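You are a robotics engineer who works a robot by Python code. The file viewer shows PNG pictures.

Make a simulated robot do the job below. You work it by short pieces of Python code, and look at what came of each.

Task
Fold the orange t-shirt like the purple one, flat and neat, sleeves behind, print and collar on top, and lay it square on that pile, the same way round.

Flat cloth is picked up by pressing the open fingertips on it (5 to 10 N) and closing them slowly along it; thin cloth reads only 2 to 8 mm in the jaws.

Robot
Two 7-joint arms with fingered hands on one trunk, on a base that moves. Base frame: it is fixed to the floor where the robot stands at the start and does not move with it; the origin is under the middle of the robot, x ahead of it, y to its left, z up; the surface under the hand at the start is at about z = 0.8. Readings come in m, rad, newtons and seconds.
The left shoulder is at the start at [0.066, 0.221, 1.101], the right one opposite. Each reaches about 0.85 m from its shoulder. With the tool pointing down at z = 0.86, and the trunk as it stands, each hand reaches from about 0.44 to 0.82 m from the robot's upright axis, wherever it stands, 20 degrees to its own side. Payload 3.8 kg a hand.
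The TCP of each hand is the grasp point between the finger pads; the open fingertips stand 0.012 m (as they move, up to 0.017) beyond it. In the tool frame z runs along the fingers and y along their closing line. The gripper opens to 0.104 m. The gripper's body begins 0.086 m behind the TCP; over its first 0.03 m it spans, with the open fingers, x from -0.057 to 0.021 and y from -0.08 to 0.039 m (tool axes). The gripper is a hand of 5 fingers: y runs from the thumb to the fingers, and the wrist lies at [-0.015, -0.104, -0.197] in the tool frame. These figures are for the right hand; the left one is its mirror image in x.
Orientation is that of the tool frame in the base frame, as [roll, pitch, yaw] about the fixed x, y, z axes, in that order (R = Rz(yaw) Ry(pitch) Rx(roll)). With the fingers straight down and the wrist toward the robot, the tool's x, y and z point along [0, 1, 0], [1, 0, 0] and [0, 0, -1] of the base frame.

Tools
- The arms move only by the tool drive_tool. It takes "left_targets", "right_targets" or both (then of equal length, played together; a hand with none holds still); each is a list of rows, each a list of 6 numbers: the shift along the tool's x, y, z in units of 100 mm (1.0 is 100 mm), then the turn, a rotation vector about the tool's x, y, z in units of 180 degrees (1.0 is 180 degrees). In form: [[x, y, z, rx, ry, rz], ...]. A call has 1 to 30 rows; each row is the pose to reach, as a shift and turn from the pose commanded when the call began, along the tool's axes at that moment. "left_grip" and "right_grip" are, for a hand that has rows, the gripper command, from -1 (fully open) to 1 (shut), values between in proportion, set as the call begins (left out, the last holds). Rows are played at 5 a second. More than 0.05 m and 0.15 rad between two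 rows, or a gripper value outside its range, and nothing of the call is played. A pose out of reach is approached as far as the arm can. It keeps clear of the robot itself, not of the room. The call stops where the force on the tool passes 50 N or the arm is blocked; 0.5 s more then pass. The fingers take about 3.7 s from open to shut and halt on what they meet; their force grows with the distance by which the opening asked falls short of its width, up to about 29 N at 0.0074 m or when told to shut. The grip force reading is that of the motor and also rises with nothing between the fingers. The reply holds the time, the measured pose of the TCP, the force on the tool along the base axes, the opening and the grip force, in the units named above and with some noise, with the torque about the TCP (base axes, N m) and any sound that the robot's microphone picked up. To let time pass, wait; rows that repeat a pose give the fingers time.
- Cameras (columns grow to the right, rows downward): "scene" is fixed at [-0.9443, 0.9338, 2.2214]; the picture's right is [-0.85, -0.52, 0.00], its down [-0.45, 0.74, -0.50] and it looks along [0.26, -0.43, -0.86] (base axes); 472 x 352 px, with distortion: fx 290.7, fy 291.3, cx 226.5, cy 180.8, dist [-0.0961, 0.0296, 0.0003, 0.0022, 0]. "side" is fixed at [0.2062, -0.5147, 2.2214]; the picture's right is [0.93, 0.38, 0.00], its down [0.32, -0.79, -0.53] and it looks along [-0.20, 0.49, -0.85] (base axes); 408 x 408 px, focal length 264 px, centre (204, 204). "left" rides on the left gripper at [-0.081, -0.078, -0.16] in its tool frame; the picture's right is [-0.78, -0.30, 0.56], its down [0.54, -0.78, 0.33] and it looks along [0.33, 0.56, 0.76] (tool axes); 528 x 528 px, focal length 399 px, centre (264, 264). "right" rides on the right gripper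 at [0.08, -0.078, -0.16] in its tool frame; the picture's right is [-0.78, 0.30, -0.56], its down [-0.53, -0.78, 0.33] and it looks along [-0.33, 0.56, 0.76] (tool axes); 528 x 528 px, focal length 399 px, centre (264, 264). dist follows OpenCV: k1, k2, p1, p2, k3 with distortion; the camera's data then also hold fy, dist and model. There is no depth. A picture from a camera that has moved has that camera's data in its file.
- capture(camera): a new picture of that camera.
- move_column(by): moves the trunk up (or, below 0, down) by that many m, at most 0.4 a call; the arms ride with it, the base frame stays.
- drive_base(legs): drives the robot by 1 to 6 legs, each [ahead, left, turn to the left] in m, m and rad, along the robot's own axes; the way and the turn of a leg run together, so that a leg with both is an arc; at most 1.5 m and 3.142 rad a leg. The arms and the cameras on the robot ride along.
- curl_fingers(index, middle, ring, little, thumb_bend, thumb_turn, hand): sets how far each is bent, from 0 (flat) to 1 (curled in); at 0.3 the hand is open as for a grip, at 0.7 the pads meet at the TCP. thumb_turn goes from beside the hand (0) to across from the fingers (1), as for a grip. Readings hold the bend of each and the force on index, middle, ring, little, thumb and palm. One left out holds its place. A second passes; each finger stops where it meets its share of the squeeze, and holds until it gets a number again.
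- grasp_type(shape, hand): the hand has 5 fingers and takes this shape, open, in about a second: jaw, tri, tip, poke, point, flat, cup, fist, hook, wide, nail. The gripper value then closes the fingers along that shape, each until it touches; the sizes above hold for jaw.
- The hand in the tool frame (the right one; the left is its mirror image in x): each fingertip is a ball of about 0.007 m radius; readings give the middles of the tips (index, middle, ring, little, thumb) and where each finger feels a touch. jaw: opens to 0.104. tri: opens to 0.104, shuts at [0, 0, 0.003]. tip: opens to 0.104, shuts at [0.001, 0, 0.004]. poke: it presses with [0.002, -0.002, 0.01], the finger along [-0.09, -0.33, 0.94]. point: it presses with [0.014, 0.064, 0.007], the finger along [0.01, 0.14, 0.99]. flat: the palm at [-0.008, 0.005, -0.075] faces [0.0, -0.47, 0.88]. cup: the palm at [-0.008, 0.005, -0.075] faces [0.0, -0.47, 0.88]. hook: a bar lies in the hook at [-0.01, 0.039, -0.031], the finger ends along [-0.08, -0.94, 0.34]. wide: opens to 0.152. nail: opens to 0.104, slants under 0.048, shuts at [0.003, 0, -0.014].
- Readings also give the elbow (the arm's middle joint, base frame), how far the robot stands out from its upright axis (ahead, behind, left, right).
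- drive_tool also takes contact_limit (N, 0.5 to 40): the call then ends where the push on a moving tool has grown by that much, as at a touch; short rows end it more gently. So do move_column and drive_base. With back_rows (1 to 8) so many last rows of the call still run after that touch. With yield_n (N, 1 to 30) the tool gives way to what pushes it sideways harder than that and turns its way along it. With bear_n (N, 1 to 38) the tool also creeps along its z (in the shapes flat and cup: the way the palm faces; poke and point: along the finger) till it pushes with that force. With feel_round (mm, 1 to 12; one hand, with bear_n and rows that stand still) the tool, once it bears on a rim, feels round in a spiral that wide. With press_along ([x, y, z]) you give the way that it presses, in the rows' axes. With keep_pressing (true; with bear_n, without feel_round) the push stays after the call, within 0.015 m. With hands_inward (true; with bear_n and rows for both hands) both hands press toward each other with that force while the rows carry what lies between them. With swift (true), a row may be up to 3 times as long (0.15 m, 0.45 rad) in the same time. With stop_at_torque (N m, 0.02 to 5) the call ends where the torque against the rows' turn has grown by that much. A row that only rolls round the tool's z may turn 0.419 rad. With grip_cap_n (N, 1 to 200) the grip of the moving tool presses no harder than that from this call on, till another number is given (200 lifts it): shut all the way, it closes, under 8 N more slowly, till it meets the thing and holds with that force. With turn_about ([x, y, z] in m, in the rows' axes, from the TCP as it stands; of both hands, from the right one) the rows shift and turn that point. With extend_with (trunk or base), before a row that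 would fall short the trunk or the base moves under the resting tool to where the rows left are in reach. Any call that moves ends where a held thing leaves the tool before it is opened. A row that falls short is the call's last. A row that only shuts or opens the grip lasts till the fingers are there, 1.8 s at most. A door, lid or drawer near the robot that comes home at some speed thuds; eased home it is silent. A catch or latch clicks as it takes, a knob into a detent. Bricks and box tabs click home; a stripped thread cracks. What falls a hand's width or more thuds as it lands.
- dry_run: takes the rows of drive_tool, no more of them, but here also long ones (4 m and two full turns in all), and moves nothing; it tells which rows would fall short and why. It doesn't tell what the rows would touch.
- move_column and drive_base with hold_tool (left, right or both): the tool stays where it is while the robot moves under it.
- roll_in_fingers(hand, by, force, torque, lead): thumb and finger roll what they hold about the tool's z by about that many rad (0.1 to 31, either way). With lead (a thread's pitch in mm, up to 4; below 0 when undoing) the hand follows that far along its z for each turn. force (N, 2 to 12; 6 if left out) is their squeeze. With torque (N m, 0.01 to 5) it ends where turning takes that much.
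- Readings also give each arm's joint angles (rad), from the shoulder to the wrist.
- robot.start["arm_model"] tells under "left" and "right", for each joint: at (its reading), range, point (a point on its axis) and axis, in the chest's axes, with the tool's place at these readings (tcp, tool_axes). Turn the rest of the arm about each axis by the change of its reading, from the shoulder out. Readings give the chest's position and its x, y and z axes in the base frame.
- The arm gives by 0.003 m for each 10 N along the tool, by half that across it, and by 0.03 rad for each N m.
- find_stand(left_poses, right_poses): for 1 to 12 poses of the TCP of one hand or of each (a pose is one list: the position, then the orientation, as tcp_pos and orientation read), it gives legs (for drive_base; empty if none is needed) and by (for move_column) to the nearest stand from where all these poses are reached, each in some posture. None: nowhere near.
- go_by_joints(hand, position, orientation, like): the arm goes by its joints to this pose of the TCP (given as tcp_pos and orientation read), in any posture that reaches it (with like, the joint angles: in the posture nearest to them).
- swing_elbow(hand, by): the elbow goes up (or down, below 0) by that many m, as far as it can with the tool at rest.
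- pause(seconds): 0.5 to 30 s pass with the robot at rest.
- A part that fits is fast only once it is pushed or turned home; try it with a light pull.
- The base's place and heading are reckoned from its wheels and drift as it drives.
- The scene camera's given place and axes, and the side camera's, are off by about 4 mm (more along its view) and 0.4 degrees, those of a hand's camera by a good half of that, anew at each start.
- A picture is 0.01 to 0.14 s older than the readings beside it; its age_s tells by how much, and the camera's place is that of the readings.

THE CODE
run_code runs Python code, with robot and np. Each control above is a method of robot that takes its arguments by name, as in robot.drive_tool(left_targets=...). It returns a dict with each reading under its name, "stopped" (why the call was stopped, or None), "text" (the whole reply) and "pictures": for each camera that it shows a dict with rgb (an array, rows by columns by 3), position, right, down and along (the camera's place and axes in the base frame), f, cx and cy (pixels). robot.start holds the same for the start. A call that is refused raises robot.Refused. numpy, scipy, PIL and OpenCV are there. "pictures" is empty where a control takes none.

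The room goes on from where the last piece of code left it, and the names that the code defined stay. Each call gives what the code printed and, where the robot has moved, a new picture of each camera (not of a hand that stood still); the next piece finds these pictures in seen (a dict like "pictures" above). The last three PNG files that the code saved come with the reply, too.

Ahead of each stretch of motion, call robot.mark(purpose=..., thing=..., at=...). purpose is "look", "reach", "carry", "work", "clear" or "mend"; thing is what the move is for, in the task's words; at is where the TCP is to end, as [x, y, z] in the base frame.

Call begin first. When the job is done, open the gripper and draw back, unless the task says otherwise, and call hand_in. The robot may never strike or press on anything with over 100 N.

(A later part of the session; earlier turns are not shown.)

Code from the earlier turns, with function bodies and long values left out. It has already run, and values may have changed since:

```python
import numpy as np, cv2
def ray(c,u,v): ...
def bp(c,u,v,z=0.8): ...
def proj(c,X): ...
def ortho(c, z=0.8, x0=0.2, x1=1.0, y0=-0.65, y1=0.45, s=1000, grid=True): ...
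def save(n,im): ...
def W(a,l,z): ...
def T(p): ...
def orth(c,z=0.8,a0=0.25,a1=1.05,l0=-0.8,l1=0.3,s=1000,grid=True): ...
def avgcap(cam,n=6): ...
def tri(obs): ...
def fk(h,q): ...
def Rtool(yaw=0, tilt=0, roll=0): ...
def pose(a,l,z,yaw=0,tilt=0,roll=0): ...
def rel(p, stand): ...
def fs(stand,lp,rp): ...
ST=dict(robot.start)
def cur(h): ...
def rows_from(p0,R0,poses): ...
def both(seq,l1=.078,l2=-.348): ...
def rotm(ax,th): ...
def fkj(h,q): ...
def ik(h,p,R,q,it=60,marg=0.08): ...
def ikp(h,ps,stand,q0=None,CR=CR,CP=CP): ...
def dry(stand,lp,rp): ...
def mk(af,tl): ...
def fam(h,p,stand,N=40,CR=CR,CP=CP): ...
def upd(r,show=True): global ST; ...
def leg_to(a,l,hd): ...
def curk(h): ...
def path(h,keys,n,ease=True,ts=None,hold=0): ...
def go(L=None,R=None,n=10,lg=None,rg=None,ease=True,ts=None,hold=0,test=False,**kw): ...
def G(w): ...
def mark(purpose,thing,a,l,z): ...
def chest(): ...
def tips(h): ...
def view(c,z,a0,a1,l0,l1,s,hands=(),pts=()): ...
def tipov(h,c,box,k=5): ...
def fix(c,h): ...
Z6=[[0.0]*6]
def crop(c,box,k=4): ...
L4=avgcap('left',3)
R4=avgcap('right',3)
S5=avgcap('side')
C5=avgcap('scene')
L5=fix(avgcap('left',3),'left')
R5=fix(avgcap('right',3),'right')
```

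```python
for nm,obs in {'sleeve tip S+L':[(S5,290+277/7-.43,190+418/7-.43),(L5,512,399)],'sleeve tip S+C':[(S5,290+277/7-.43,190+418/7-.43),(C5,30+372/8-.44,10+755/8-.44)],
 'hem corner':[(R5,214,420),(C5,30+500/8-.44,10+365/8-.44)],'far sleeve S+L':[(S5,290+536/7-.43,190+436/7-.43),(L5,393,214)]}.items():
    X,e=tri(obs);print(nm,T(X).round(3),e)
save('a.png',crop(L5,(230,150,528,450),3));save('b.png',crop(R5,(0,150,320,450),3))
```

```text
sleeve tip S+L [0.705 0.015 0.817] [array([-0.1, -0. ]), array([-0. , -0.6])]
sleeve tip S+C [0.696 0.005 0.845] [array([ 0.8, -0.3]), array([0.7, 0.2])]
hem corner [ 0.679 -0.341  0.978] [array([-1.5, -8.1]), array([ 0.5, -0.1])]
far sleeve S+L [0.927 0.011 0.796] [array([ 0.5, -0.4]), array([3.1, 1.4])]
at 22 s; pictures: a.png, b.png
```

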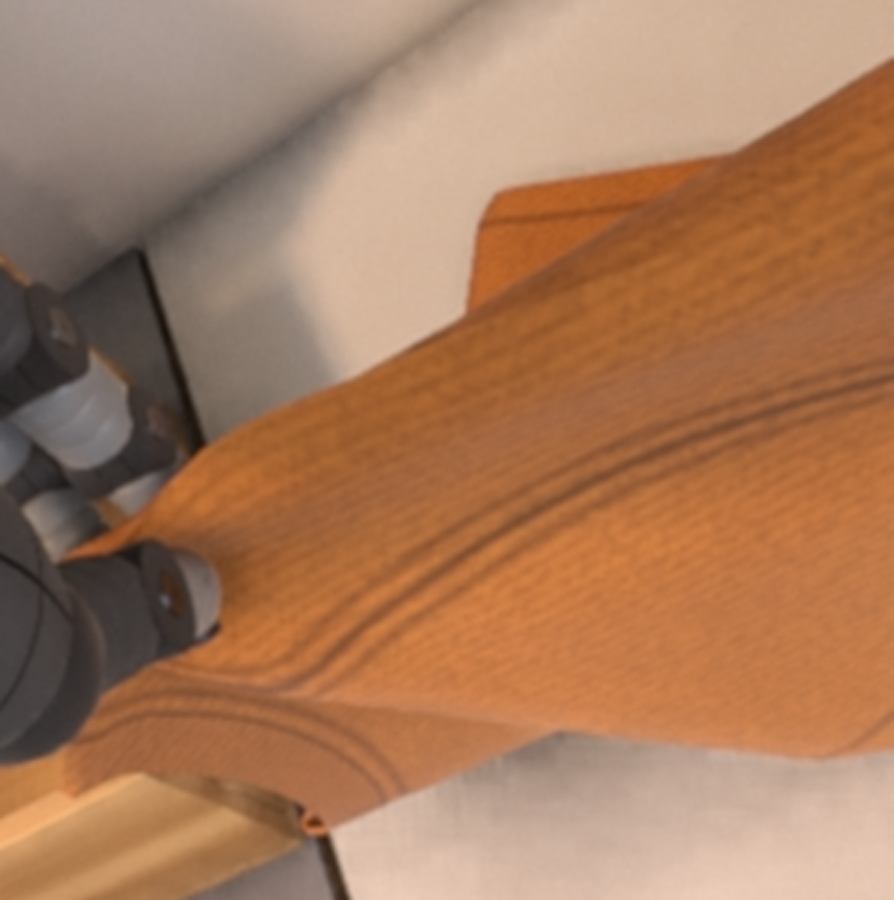

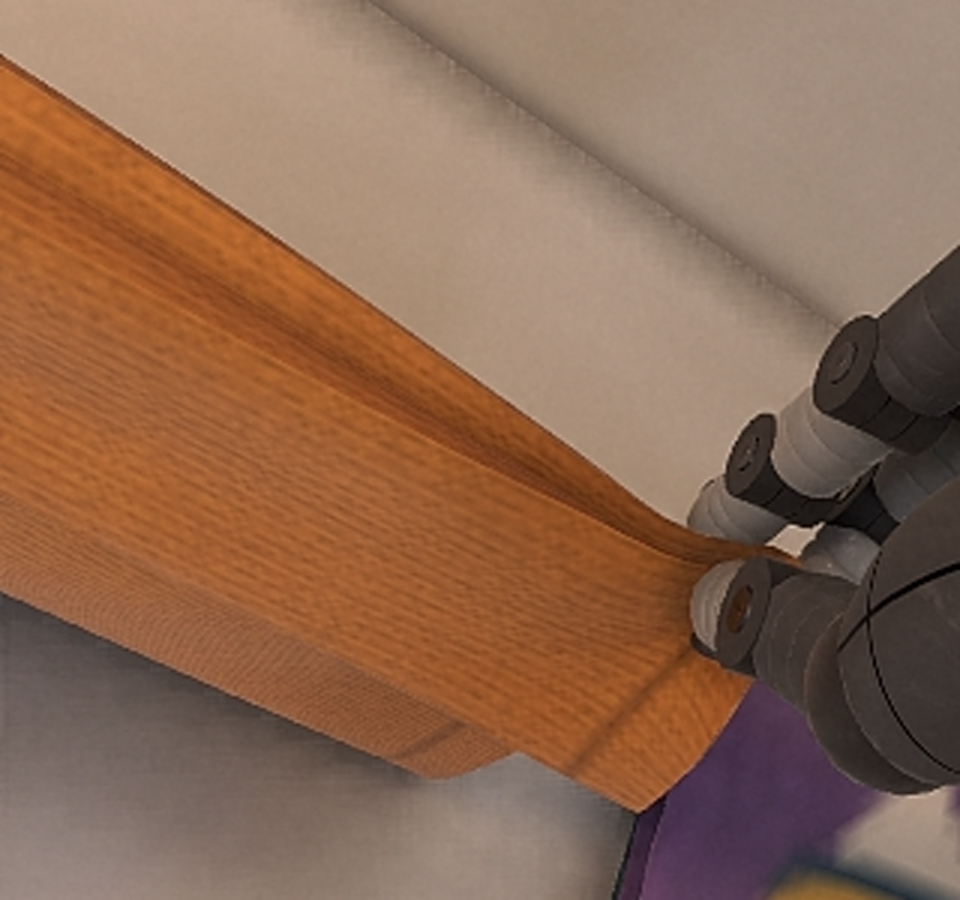

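```python
def two(seq,lL,lR,da=0.004,dz=0.004):
    return dict(L=[(a+da,lL,z+dz,0,t) for a,z,t in seq],R=[(a,lR,z,0,t) for a,z,t in seq])
mark('work','orange t-shirt',.494,.081,.824)
go(**two([(.688,.968,18),(.585,.868,30),(.532,.836,31),(.49,.82,28)],.0815,-.344),n=18)
```

```text
t 26.3 stopped None
  left tcp [0.4934 0.0804 0.8237] F [0.3, -0.3, 0.3] open 0.0 gf 29.1 elb [0.15 0.38 0.9 ] q [ 0.45  0.86 -0.83  2.37 -0.26 -1.26  1.18] ff [0.0, 0.0, 0.1, 0.1, 0.0, 0.0]
  right tcp [ 0.4895 -0.3442  0.8201] F [-0.2, 0.4, 0.0] open 0.0 gf 29.1 elb [ 0.11 -0.56  1.12] q [-0.2   1.71 -0.23  2.37 -0.26 -0.81  1.89] ff [0.0, 0.0, 0.0, 0.0, 0.1, 0.0]
  base [ 0.007 -0.048] 0.4 chest [ 0.035 -0.05   1.108]
at 26 s; pictures: scene, right, left, side
```

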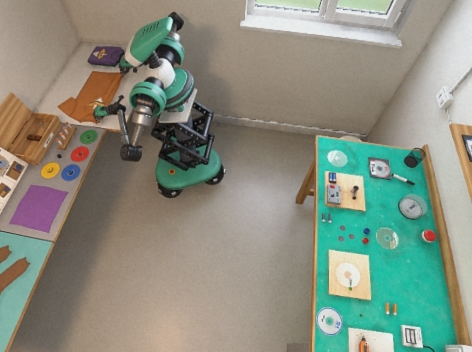

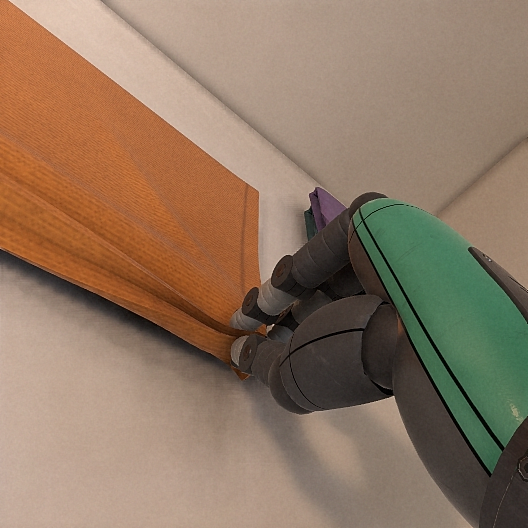

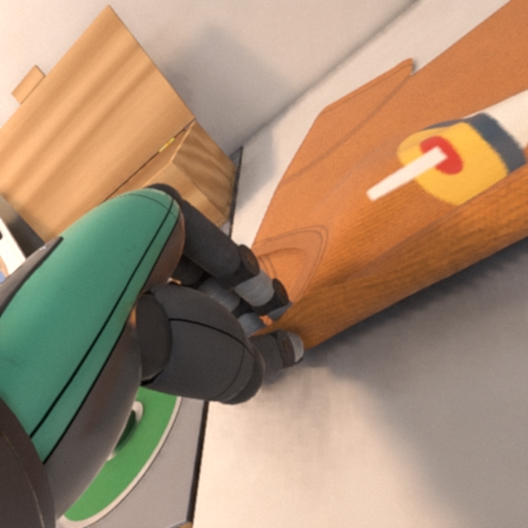

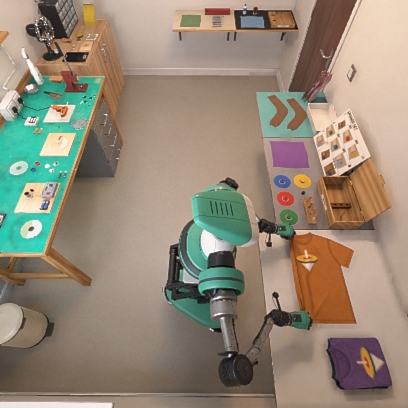

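```python
def look(nl=3):
    global SS,CC,LL,RR
    SS=avgcap('side');CC=avgcap('scene');LL=fix(avgcap('left',nl),'left');RR=fix(avgcap('right',nl),'right')
look()
save('a.png',orth(SS,a0=.38,a1=.95,l0=-.45,l1=.2,s=1500));save('b.png',crop(LL,(220,50,528,400),3));save('c.png',crop(RR,(0,100,320,420),3))
```

```text
at 27 s; pictures: a.png, b.png, c.png
```

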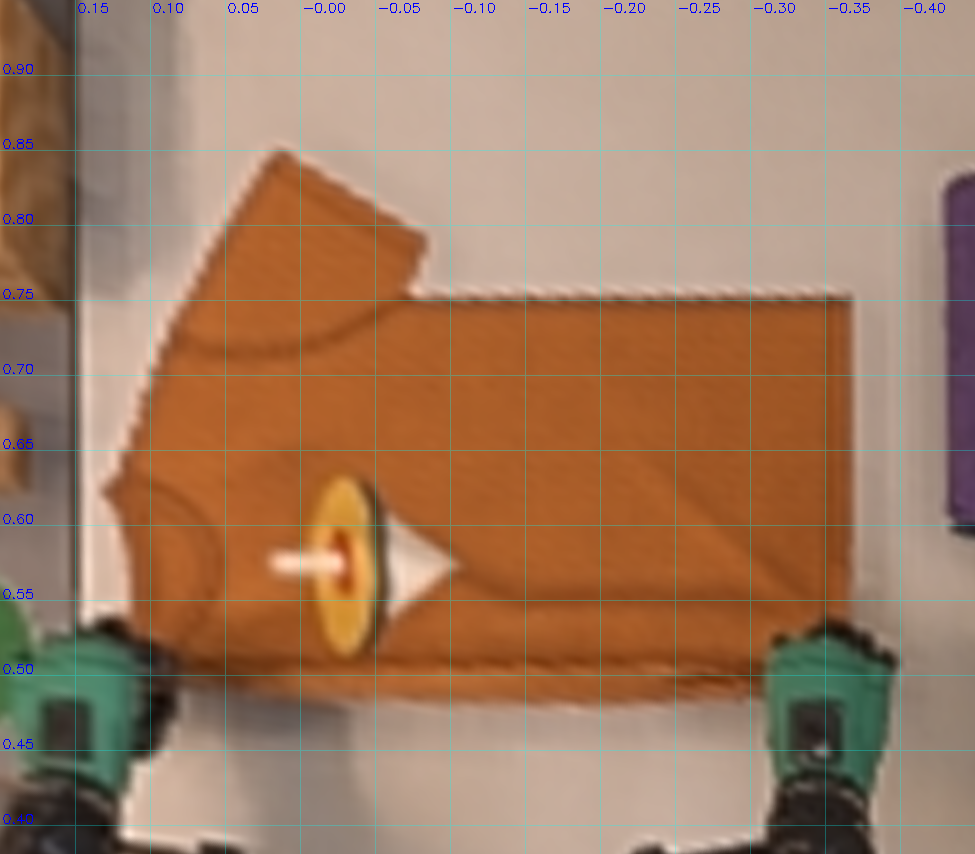

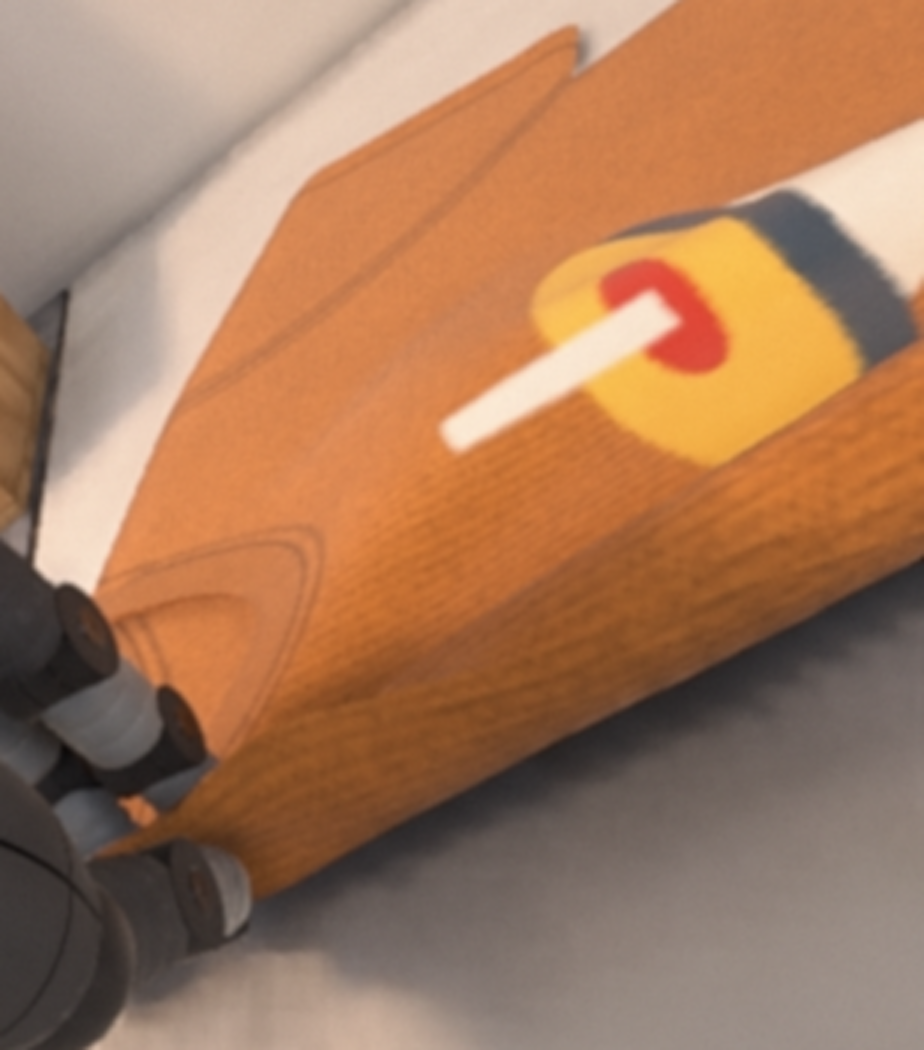

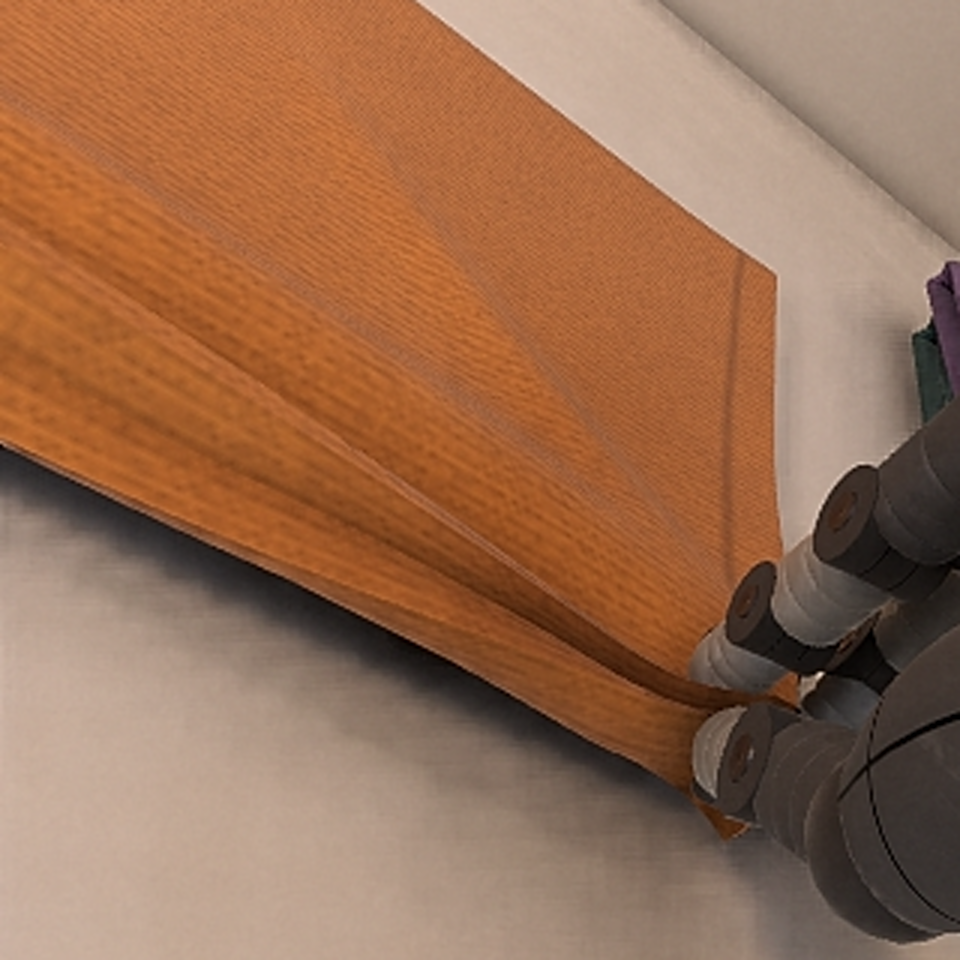

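```python
mark('clear','orange t-shirt',.475,.08,.87)
upd(robot.drive_tool(left_targets=Z6*4,right_targets=Z6*4,left_grip=G(.03),right_grip=G(.03)),False)
print(ST['left_opening'],ST['right_opening'],ST['left_ft_force'],ST['right_ft_force'])
mark('reach','orange t-shirt',.67,.08,.86)
go(**two([(.476,.846,22),(.478,.878,12),(.56,.892,3),(.667,.86,0)],.081,-.342),n=15,lg=G(.04),rg=G(.04))
look()
save('a.png',orth(SS,a0=.38,a1=.95,l0=-.45,l1=.2,s=1500))
```

```text
0.031 0.0301 [0.1, -0.1, 0.2] [-0.3, -0.1, -0.4]
t 31.6 stopped None
  left tcp [0.6708 0.0808 0.8635] F [0.0, -0.3, -0.2] open 0.04 gf 0.1 elb [0.31 0.27 0.95] q [ 1.11  0.4  -0.71  1.47  0.49 -1.44  0.6 ] ff [0.1, 0.0, 0.0, 0.0, 0.1, 0.0]
  right tcp [ 0.667  -0.3418  0.86  ] F [0.1, -0.3, 0.0] open 0.0394 gf 0.1 elb [ 0.28 -0.45  1.21] q [-0.8   2.44  0.55  1.48  1.61 -0.49  0.79] ff [0.0, 0.1, 0.0, 0.0, 0.1, 0.0]
  base [ 0.007 -0.048] 0.4 chest [ 0.035 -0.05   1.11 ]
at 32 s; pictures: scene, right, left, side, a.png
```

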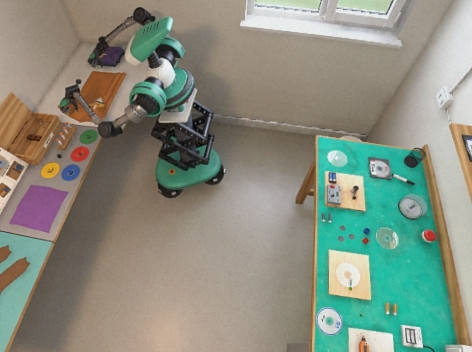

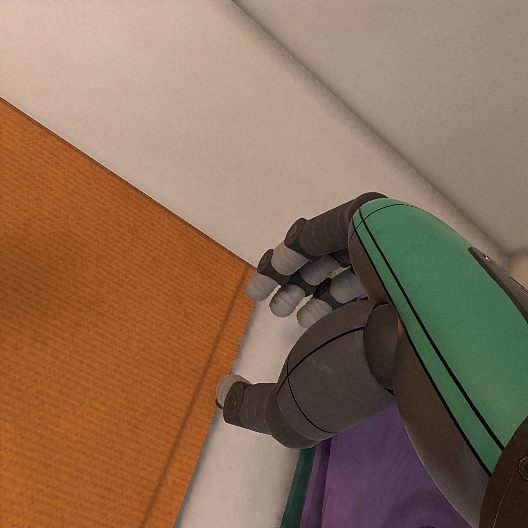

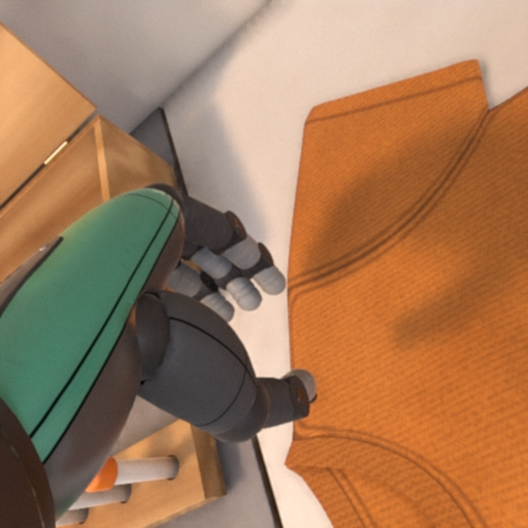

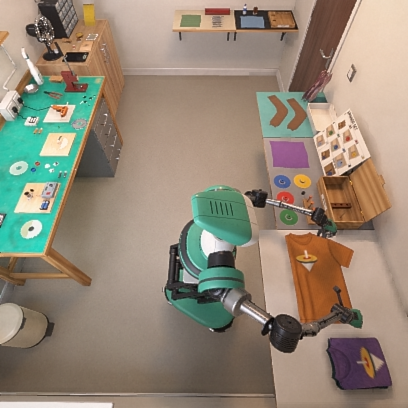

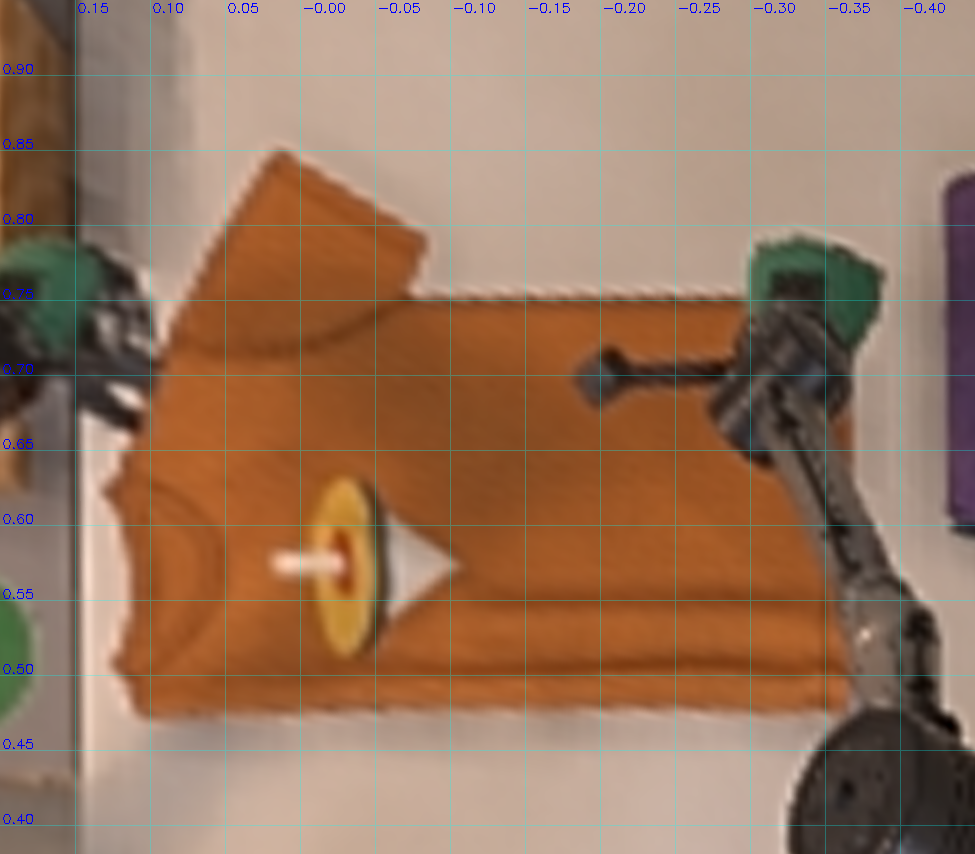

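```python
save('a.png',view(LL,.802,.55,.9,-.15,.2,2400,['left']));save('b.png',view(RR,.798,.55,.85,-.45,-.15,2400,['right']))
sq=[(.665,.812,0),(.62,.87,-3),(.50,.99,-5),(.58,.91,-15),(.63,.86,-22),(.66,.822,-22),(.675,.86,-15)]
print(dry(None,*both(sq,.08,-.342)))
```

```text
every row is in reach
at 32 s; pictures: scene, side, a.png, b.png
```

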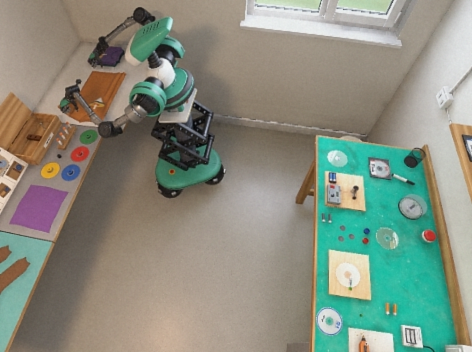

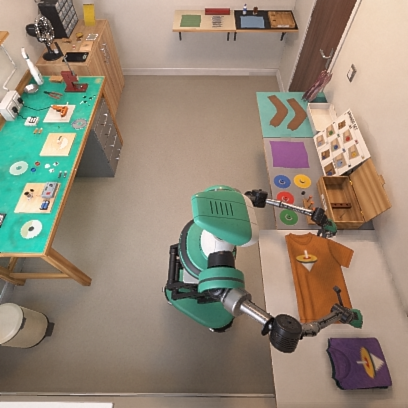

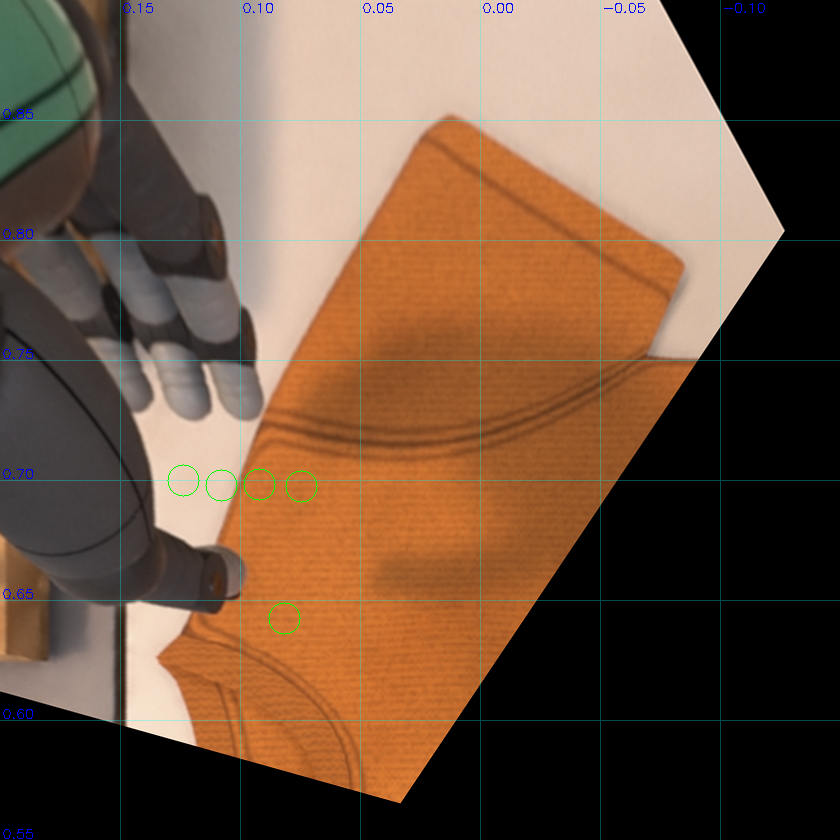

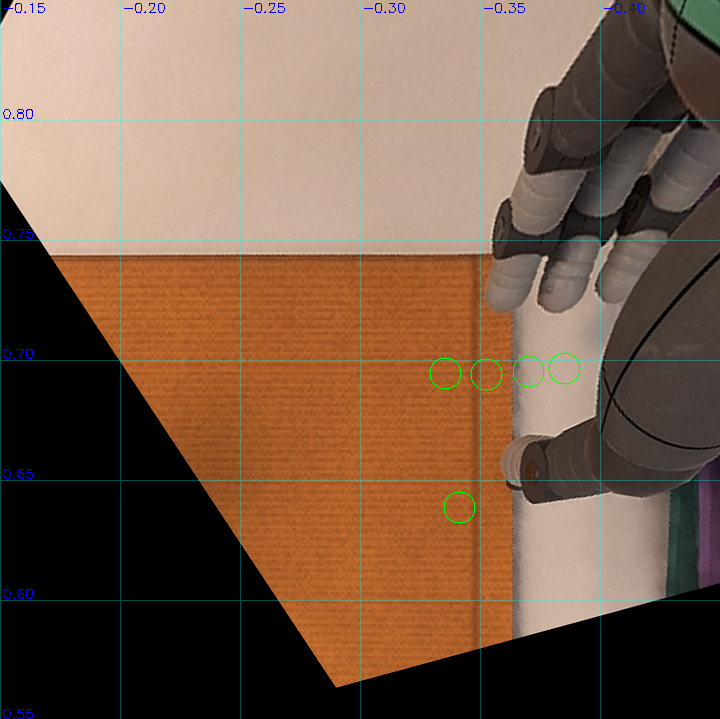

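```python
mark('reach','orange t-shirt',.667,.081,.813)
go(L=[(.667,.081,.819)],R=[(.663,-.342,.815)],n=4)
upd(robot.drive_tool(left_targets=Z6*5,right_targets=Z6*5,bear_n=7),False)
print(T(ST['left_tcp_pos']),T(ST['right_tcp_pos']),ST['left_ft_force'],ST['right_ft_force'],T(ST['left_moment']),T(ST['right_moment']))
mark('work','orange t-shirt',.667,.081,.813)
upd(robot.drive_tool(left_targets=Z6*8,right_targets=Z6*8,left_grip=1,right_grip=1,bear_n=7))
look()
save('a.png',orth(SS,a0=.38,a1=.95,l0=-.45,l1=.2,s=1500));save('b.png',crop(LL,(200,200,450,430)));save('c.png',crop(RR,(80,220,330,450)))
```

```text
t 32.7 stopped None
  left tcp [0.6673 0.0803 0.8184] F [0.2, -0.1, 0.0] open 0.04 gf 0.0 elb [0.29 0.27 0.93] q [ 1.04  0.41 -0.73  1.47  0.45 -1.35  0.62] ff [0.0, 0.1, 0.0, 0.0, 0.0, 0.1]
  right tcp [ 0.6629 -0.3413  0.8158] F [0.1, 0.3, -0.1] open 0.0394 gf 0.0 elb [ 0.29 -0.45  1.18] q [-0.9   2.44  0.57  1.47  1.48 -0.45  0.89] ff [0.0, 0.0, 0.1, 0.0, 0.0, 0.1]
  base [ 0.007 -0.048] 0.4 chest [ 0.035 -0.05   1.108]
[0.66764704 0.08051535 0.813     ] [ 0.66249508 -0.34112461  0.8068    ] [0.1, 0.6, 7.6] [0.4, -0.6, 7.8] [0.   0.   0.02] [0.00556853 0.09470476 0.01      ]
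t 37.8 stopped None
  left tcp [0.6673 0.081  0.8134] F [-0.6, 0.4, 6.7] open 0.0 gf 28.5 elb [0.29 0.27 0.93] q [ 1.03  0.41 -0.73  1.46  0.44 -1.34  0.62] ff [0.0, 0.0, 0.0, 0.1, 0.0, 0.0]
  right tcp [ 0.6626 -0.3408  0.8069] F [-1.0, -0.4, 7.8] open 0.0 gf 28.7 elb [ 0.3  -0.45  1.18] q [-0.93  2.44  0.56  1.46  1.46 -0.43  0.92] ff [0.0, 0.0, 0.0, 0.1, 0.0, 0.0]
  base [ 0.007 -0.048] 0.4 chest [ 0.033 -0.05   1.108]
at 38 s; pictures: scene, right, left, side, a.png, b.png, c.png
```

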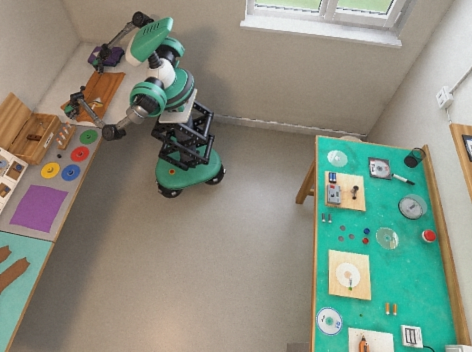

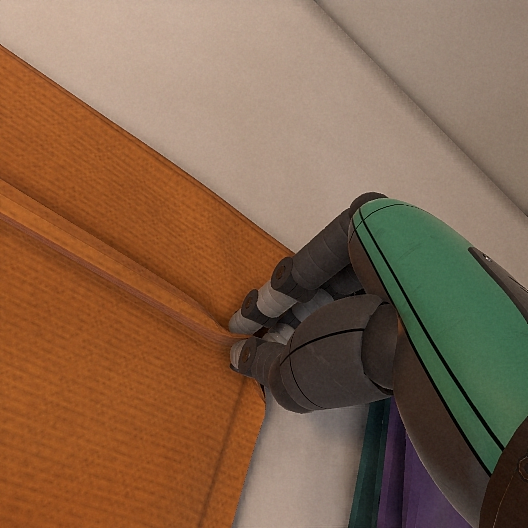

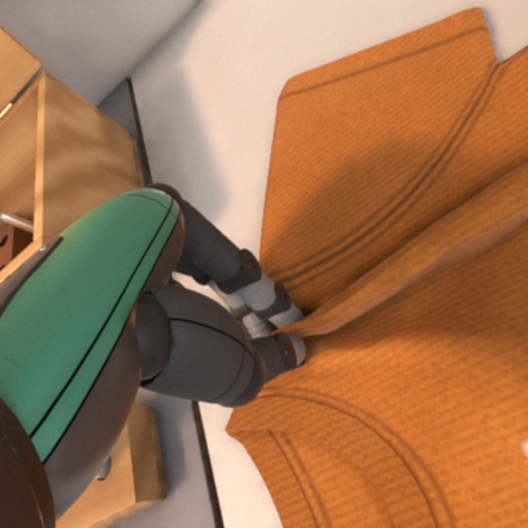

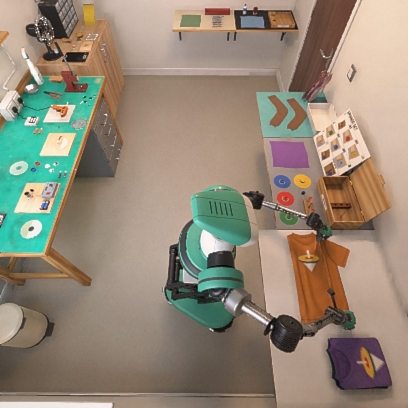

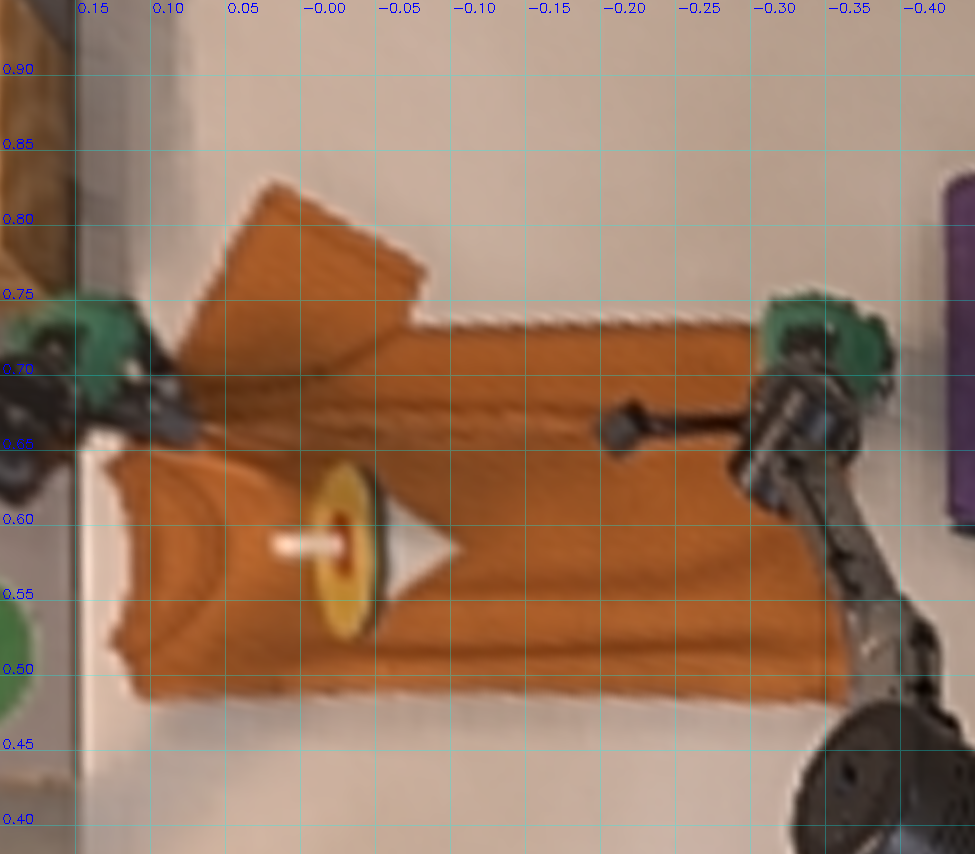

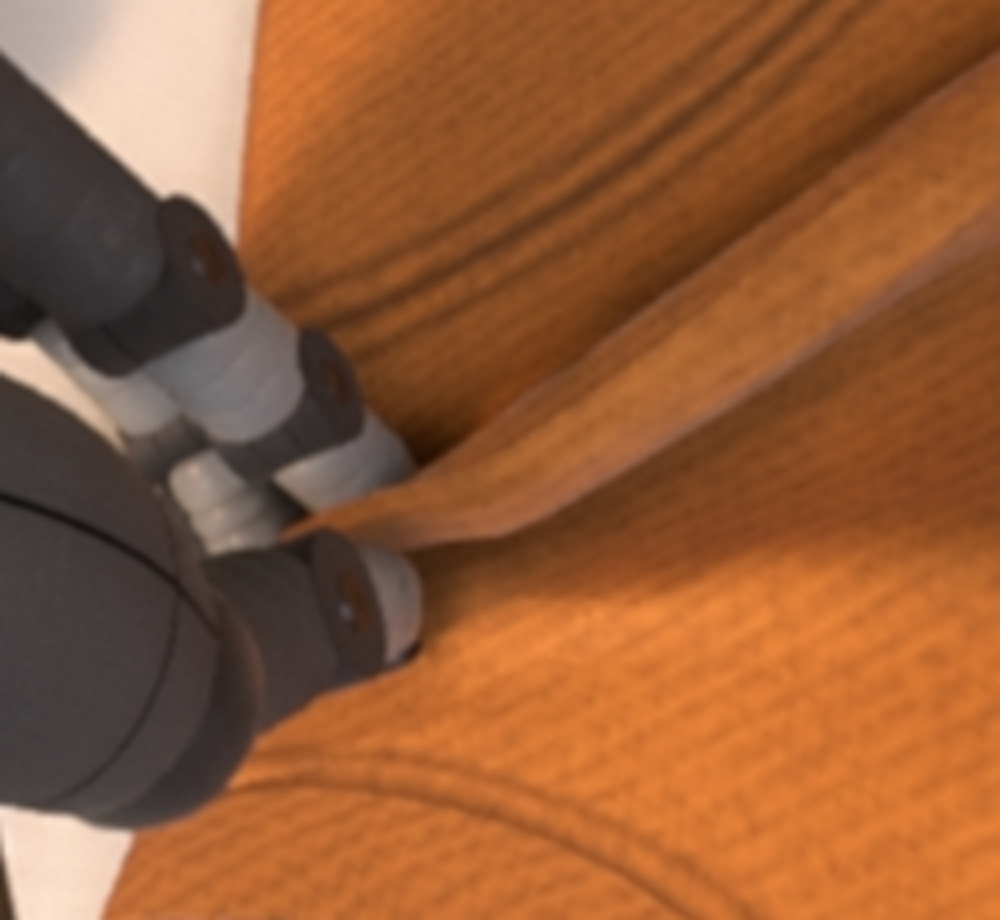

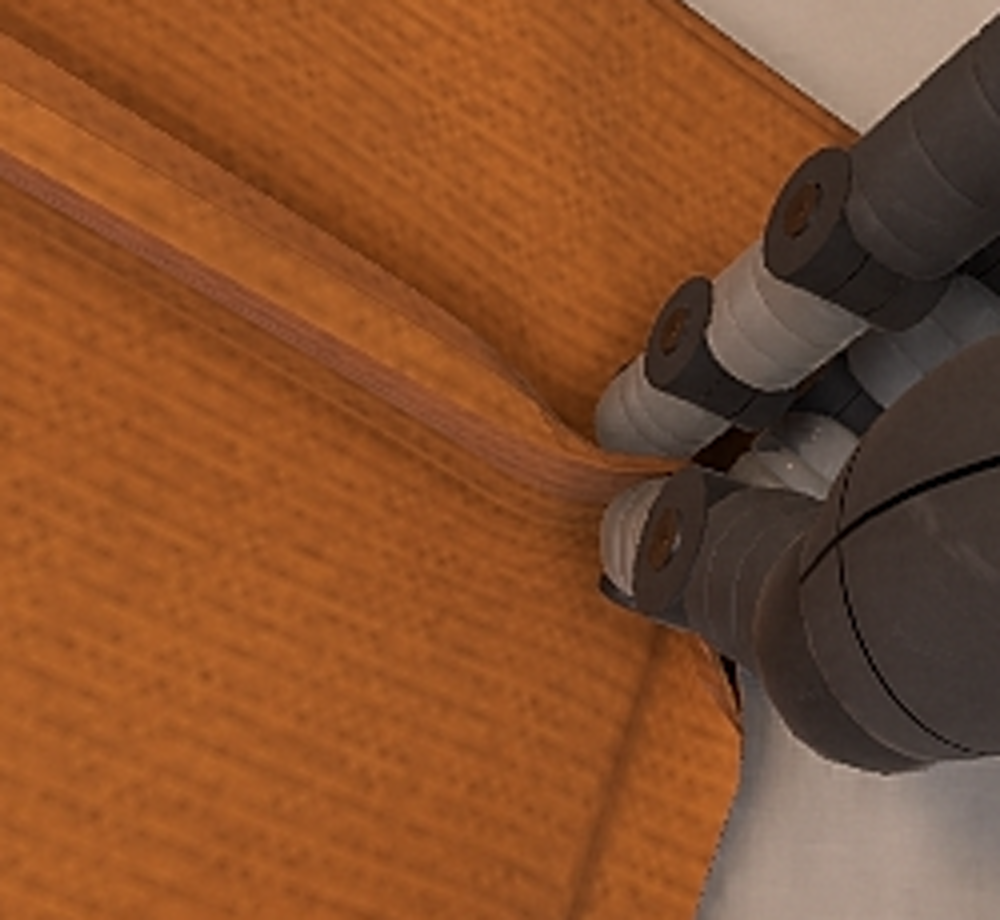

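```python
mark('work','orange t-shirt',.474,.081,.994)
go(**two([(.642,.862,-3),(.592,.928,-5),(.528,.972,-5),(.47,.988,-5)],.082,-.342,dz=.006),n=16,hold=2)
look()
save('a.png',orth(SS,a0=.38,a1=.85,l0=-.45,l1=.25,s=1400));save('b.png',crop(CC,(50,30,170,160),8))
```

```text
t 41.7 stopped None
  left tcp [0.4757 0.0801 0.9892] F [0.0, -0.9, -0.5] open 0.0 gf 28.9 elb [0.29 0.36 1.02] q [ 1.33  0.76 -0.79  2.19  0.99 -1.91  1.06] ff [0.0, 0.0, 0.0, 0.0, 0.0, 0.0]
  right tcp [ 0.4714 -0.3415  0.9831] F [0.1, 0.5, -0.5] open 0.0 gf 28.9 elb [ 0.12 -0.55  1.18] q [ 0.    1.85  0.39  2.21  1.51 -1.15  0.8 ] ff [0.0, 0.1, 0.1, 0.0, 0.0, 0.0]
  base [ 0.007 -0.048] 0.4 chest [ 0.035 -0.05   1.108]
at 42 s; pictures: scene, right, left, side, a.png, b.png
```

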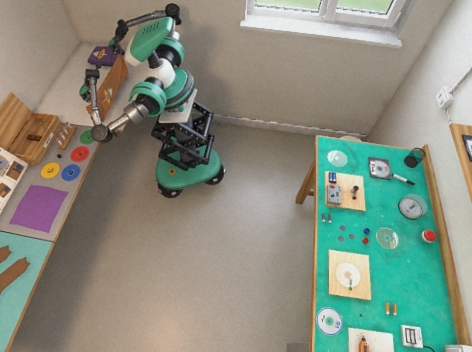

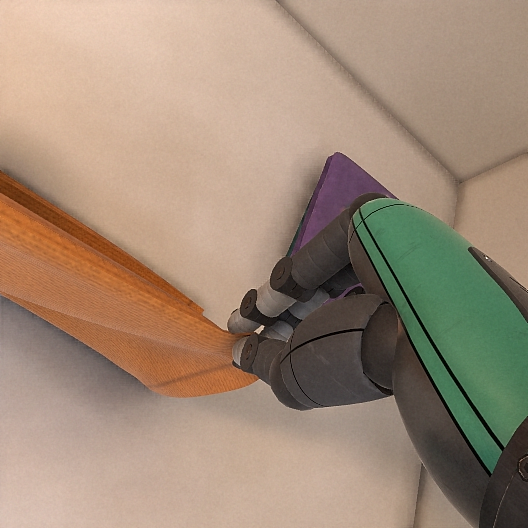

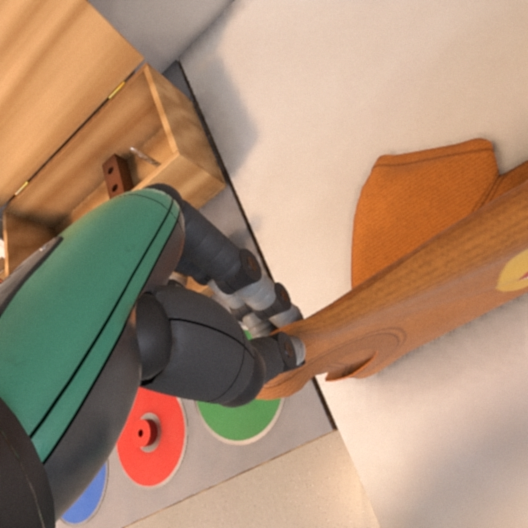

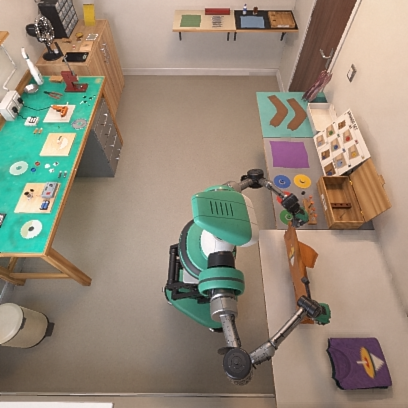

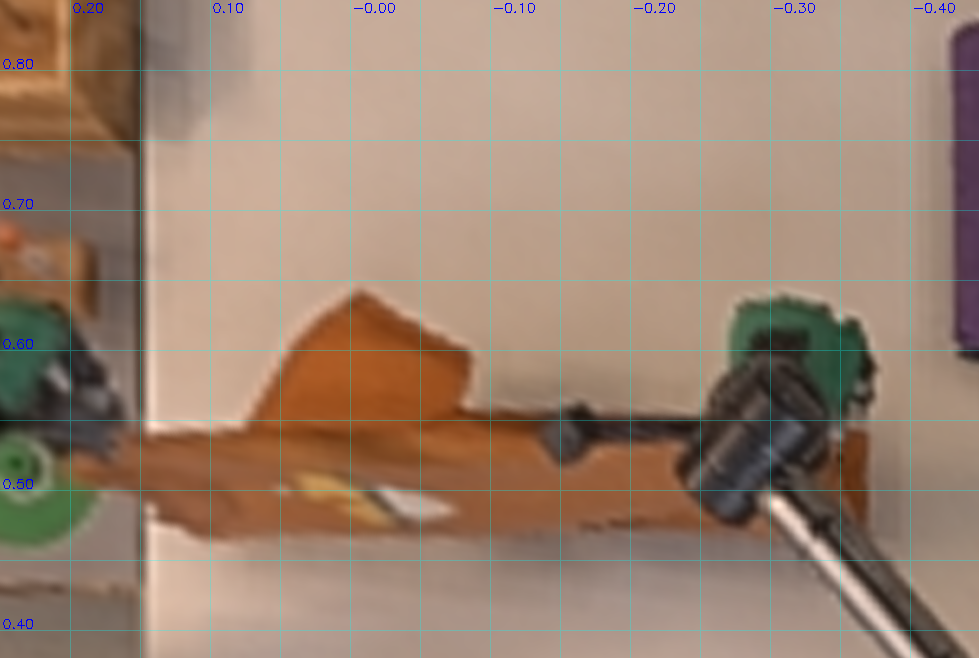

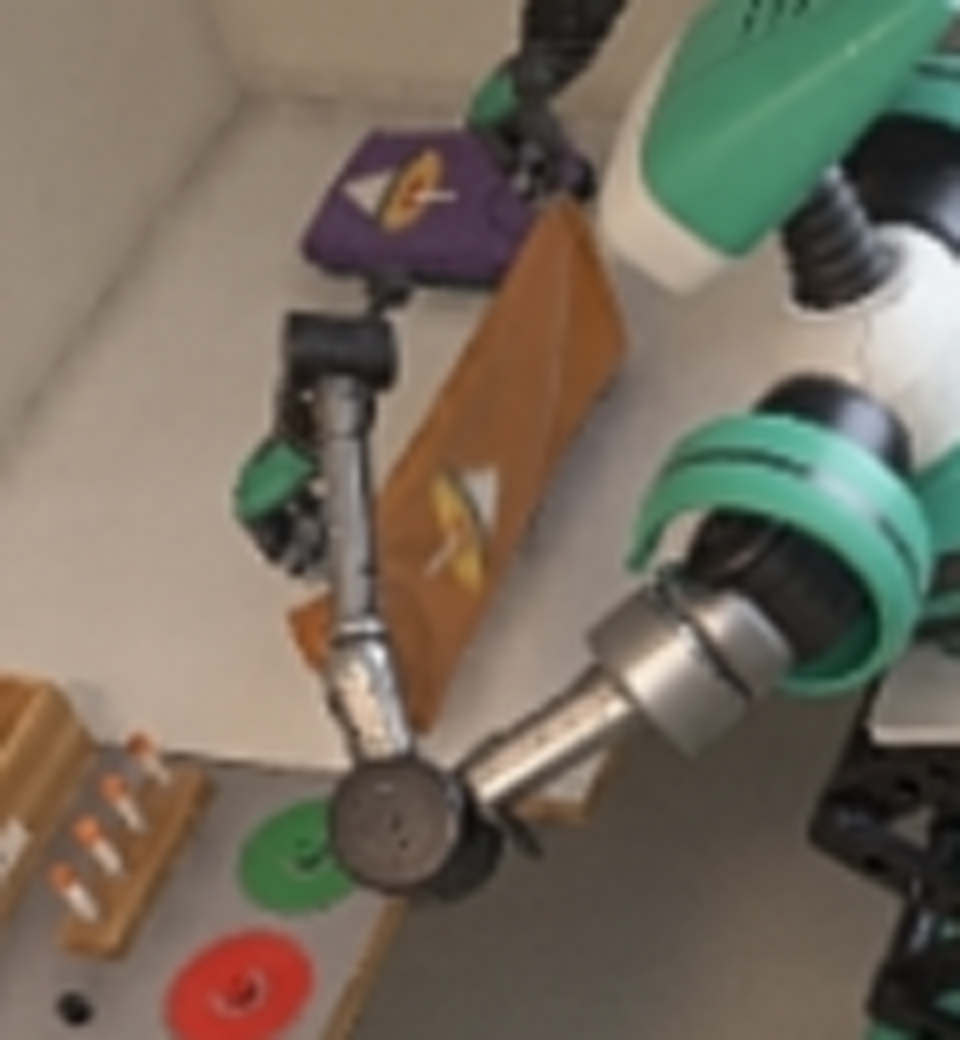

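```python
save('a.png',crop(LL,(250,100,528,420),3));save('b.png',view(LL,.803,.42,.72,-.17,.18,2600));save('c.png',view(RR,.8,.42,.72,-.42,-.05,2600))
```

```text
at 42 s; pictures: a.png, b.png, c.png
```

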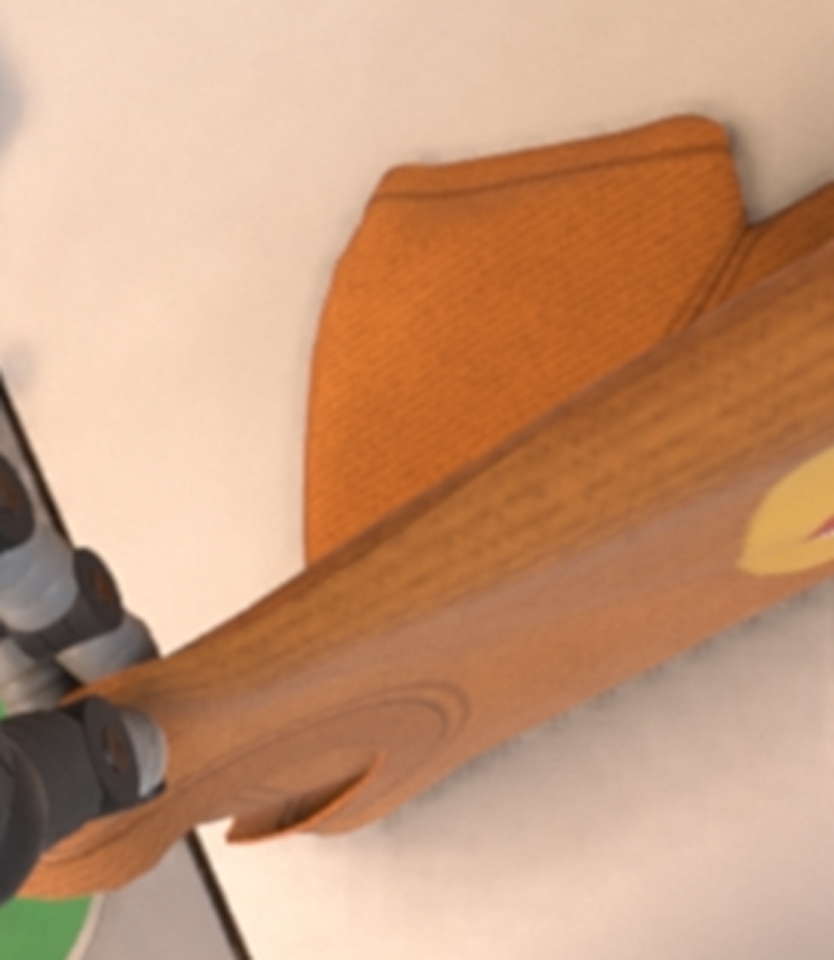

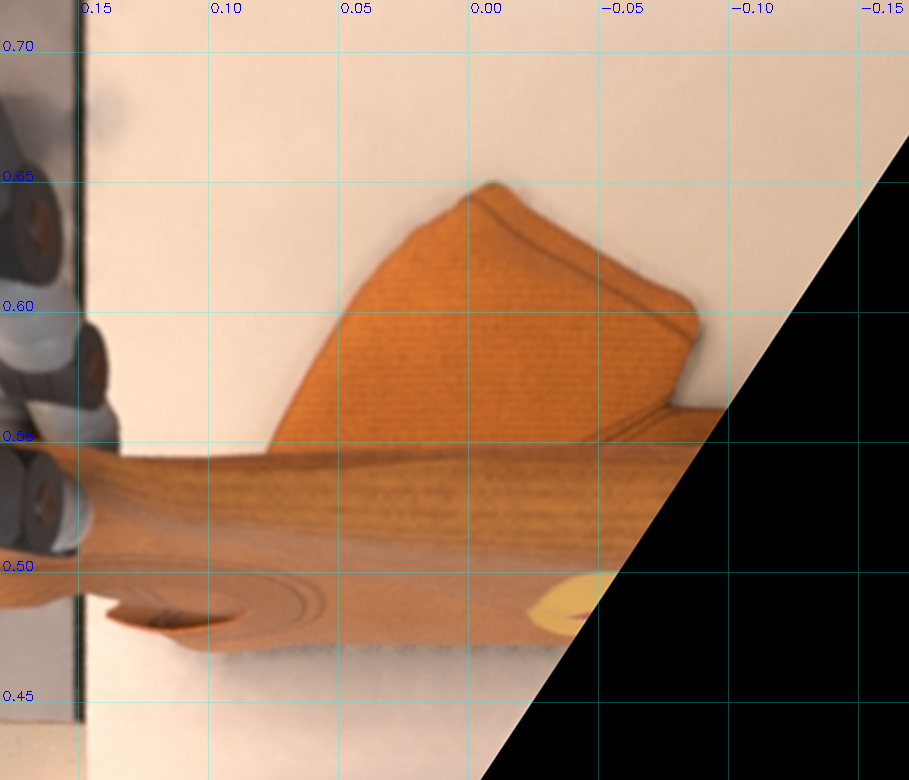

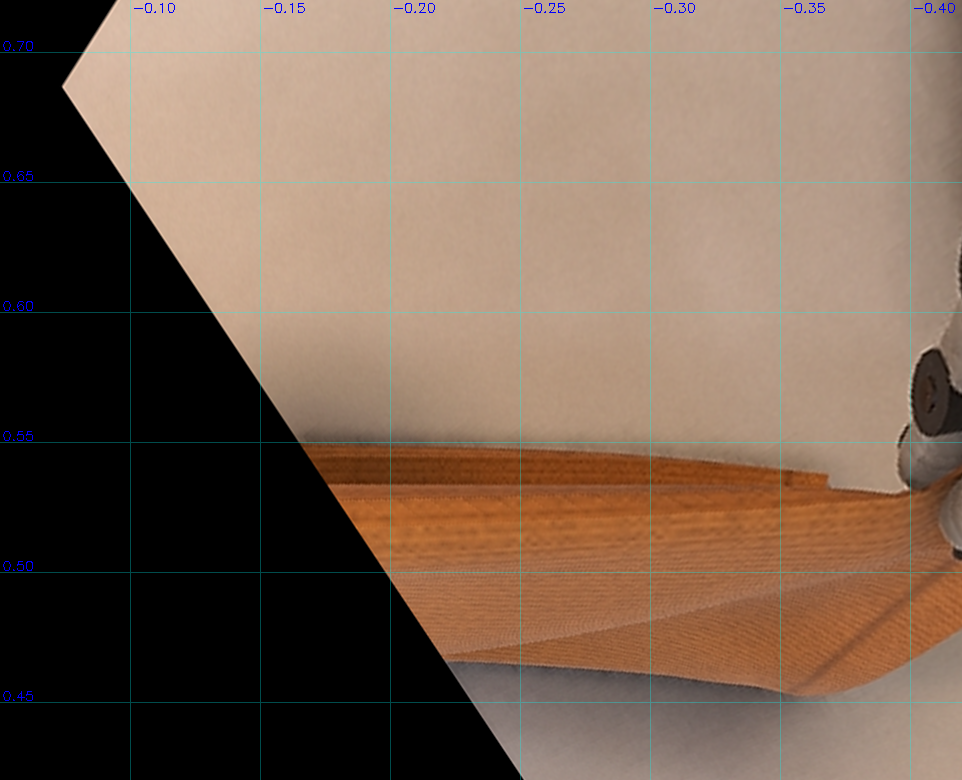

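```python
L6=fix(avgcap('left',10),'left')
im=crop(L6,(335,120,528,290),5).astype(float);g=im.mean(2,keepdims=True)
save('a.png',np.clip((im-120)*1.8+120,0,255).astype('u1'))
save('b.png',crop(avgcap('side',12),(275,215,335,295),12))
```

```text
at 42 s; pictures: a.png, b.png
```

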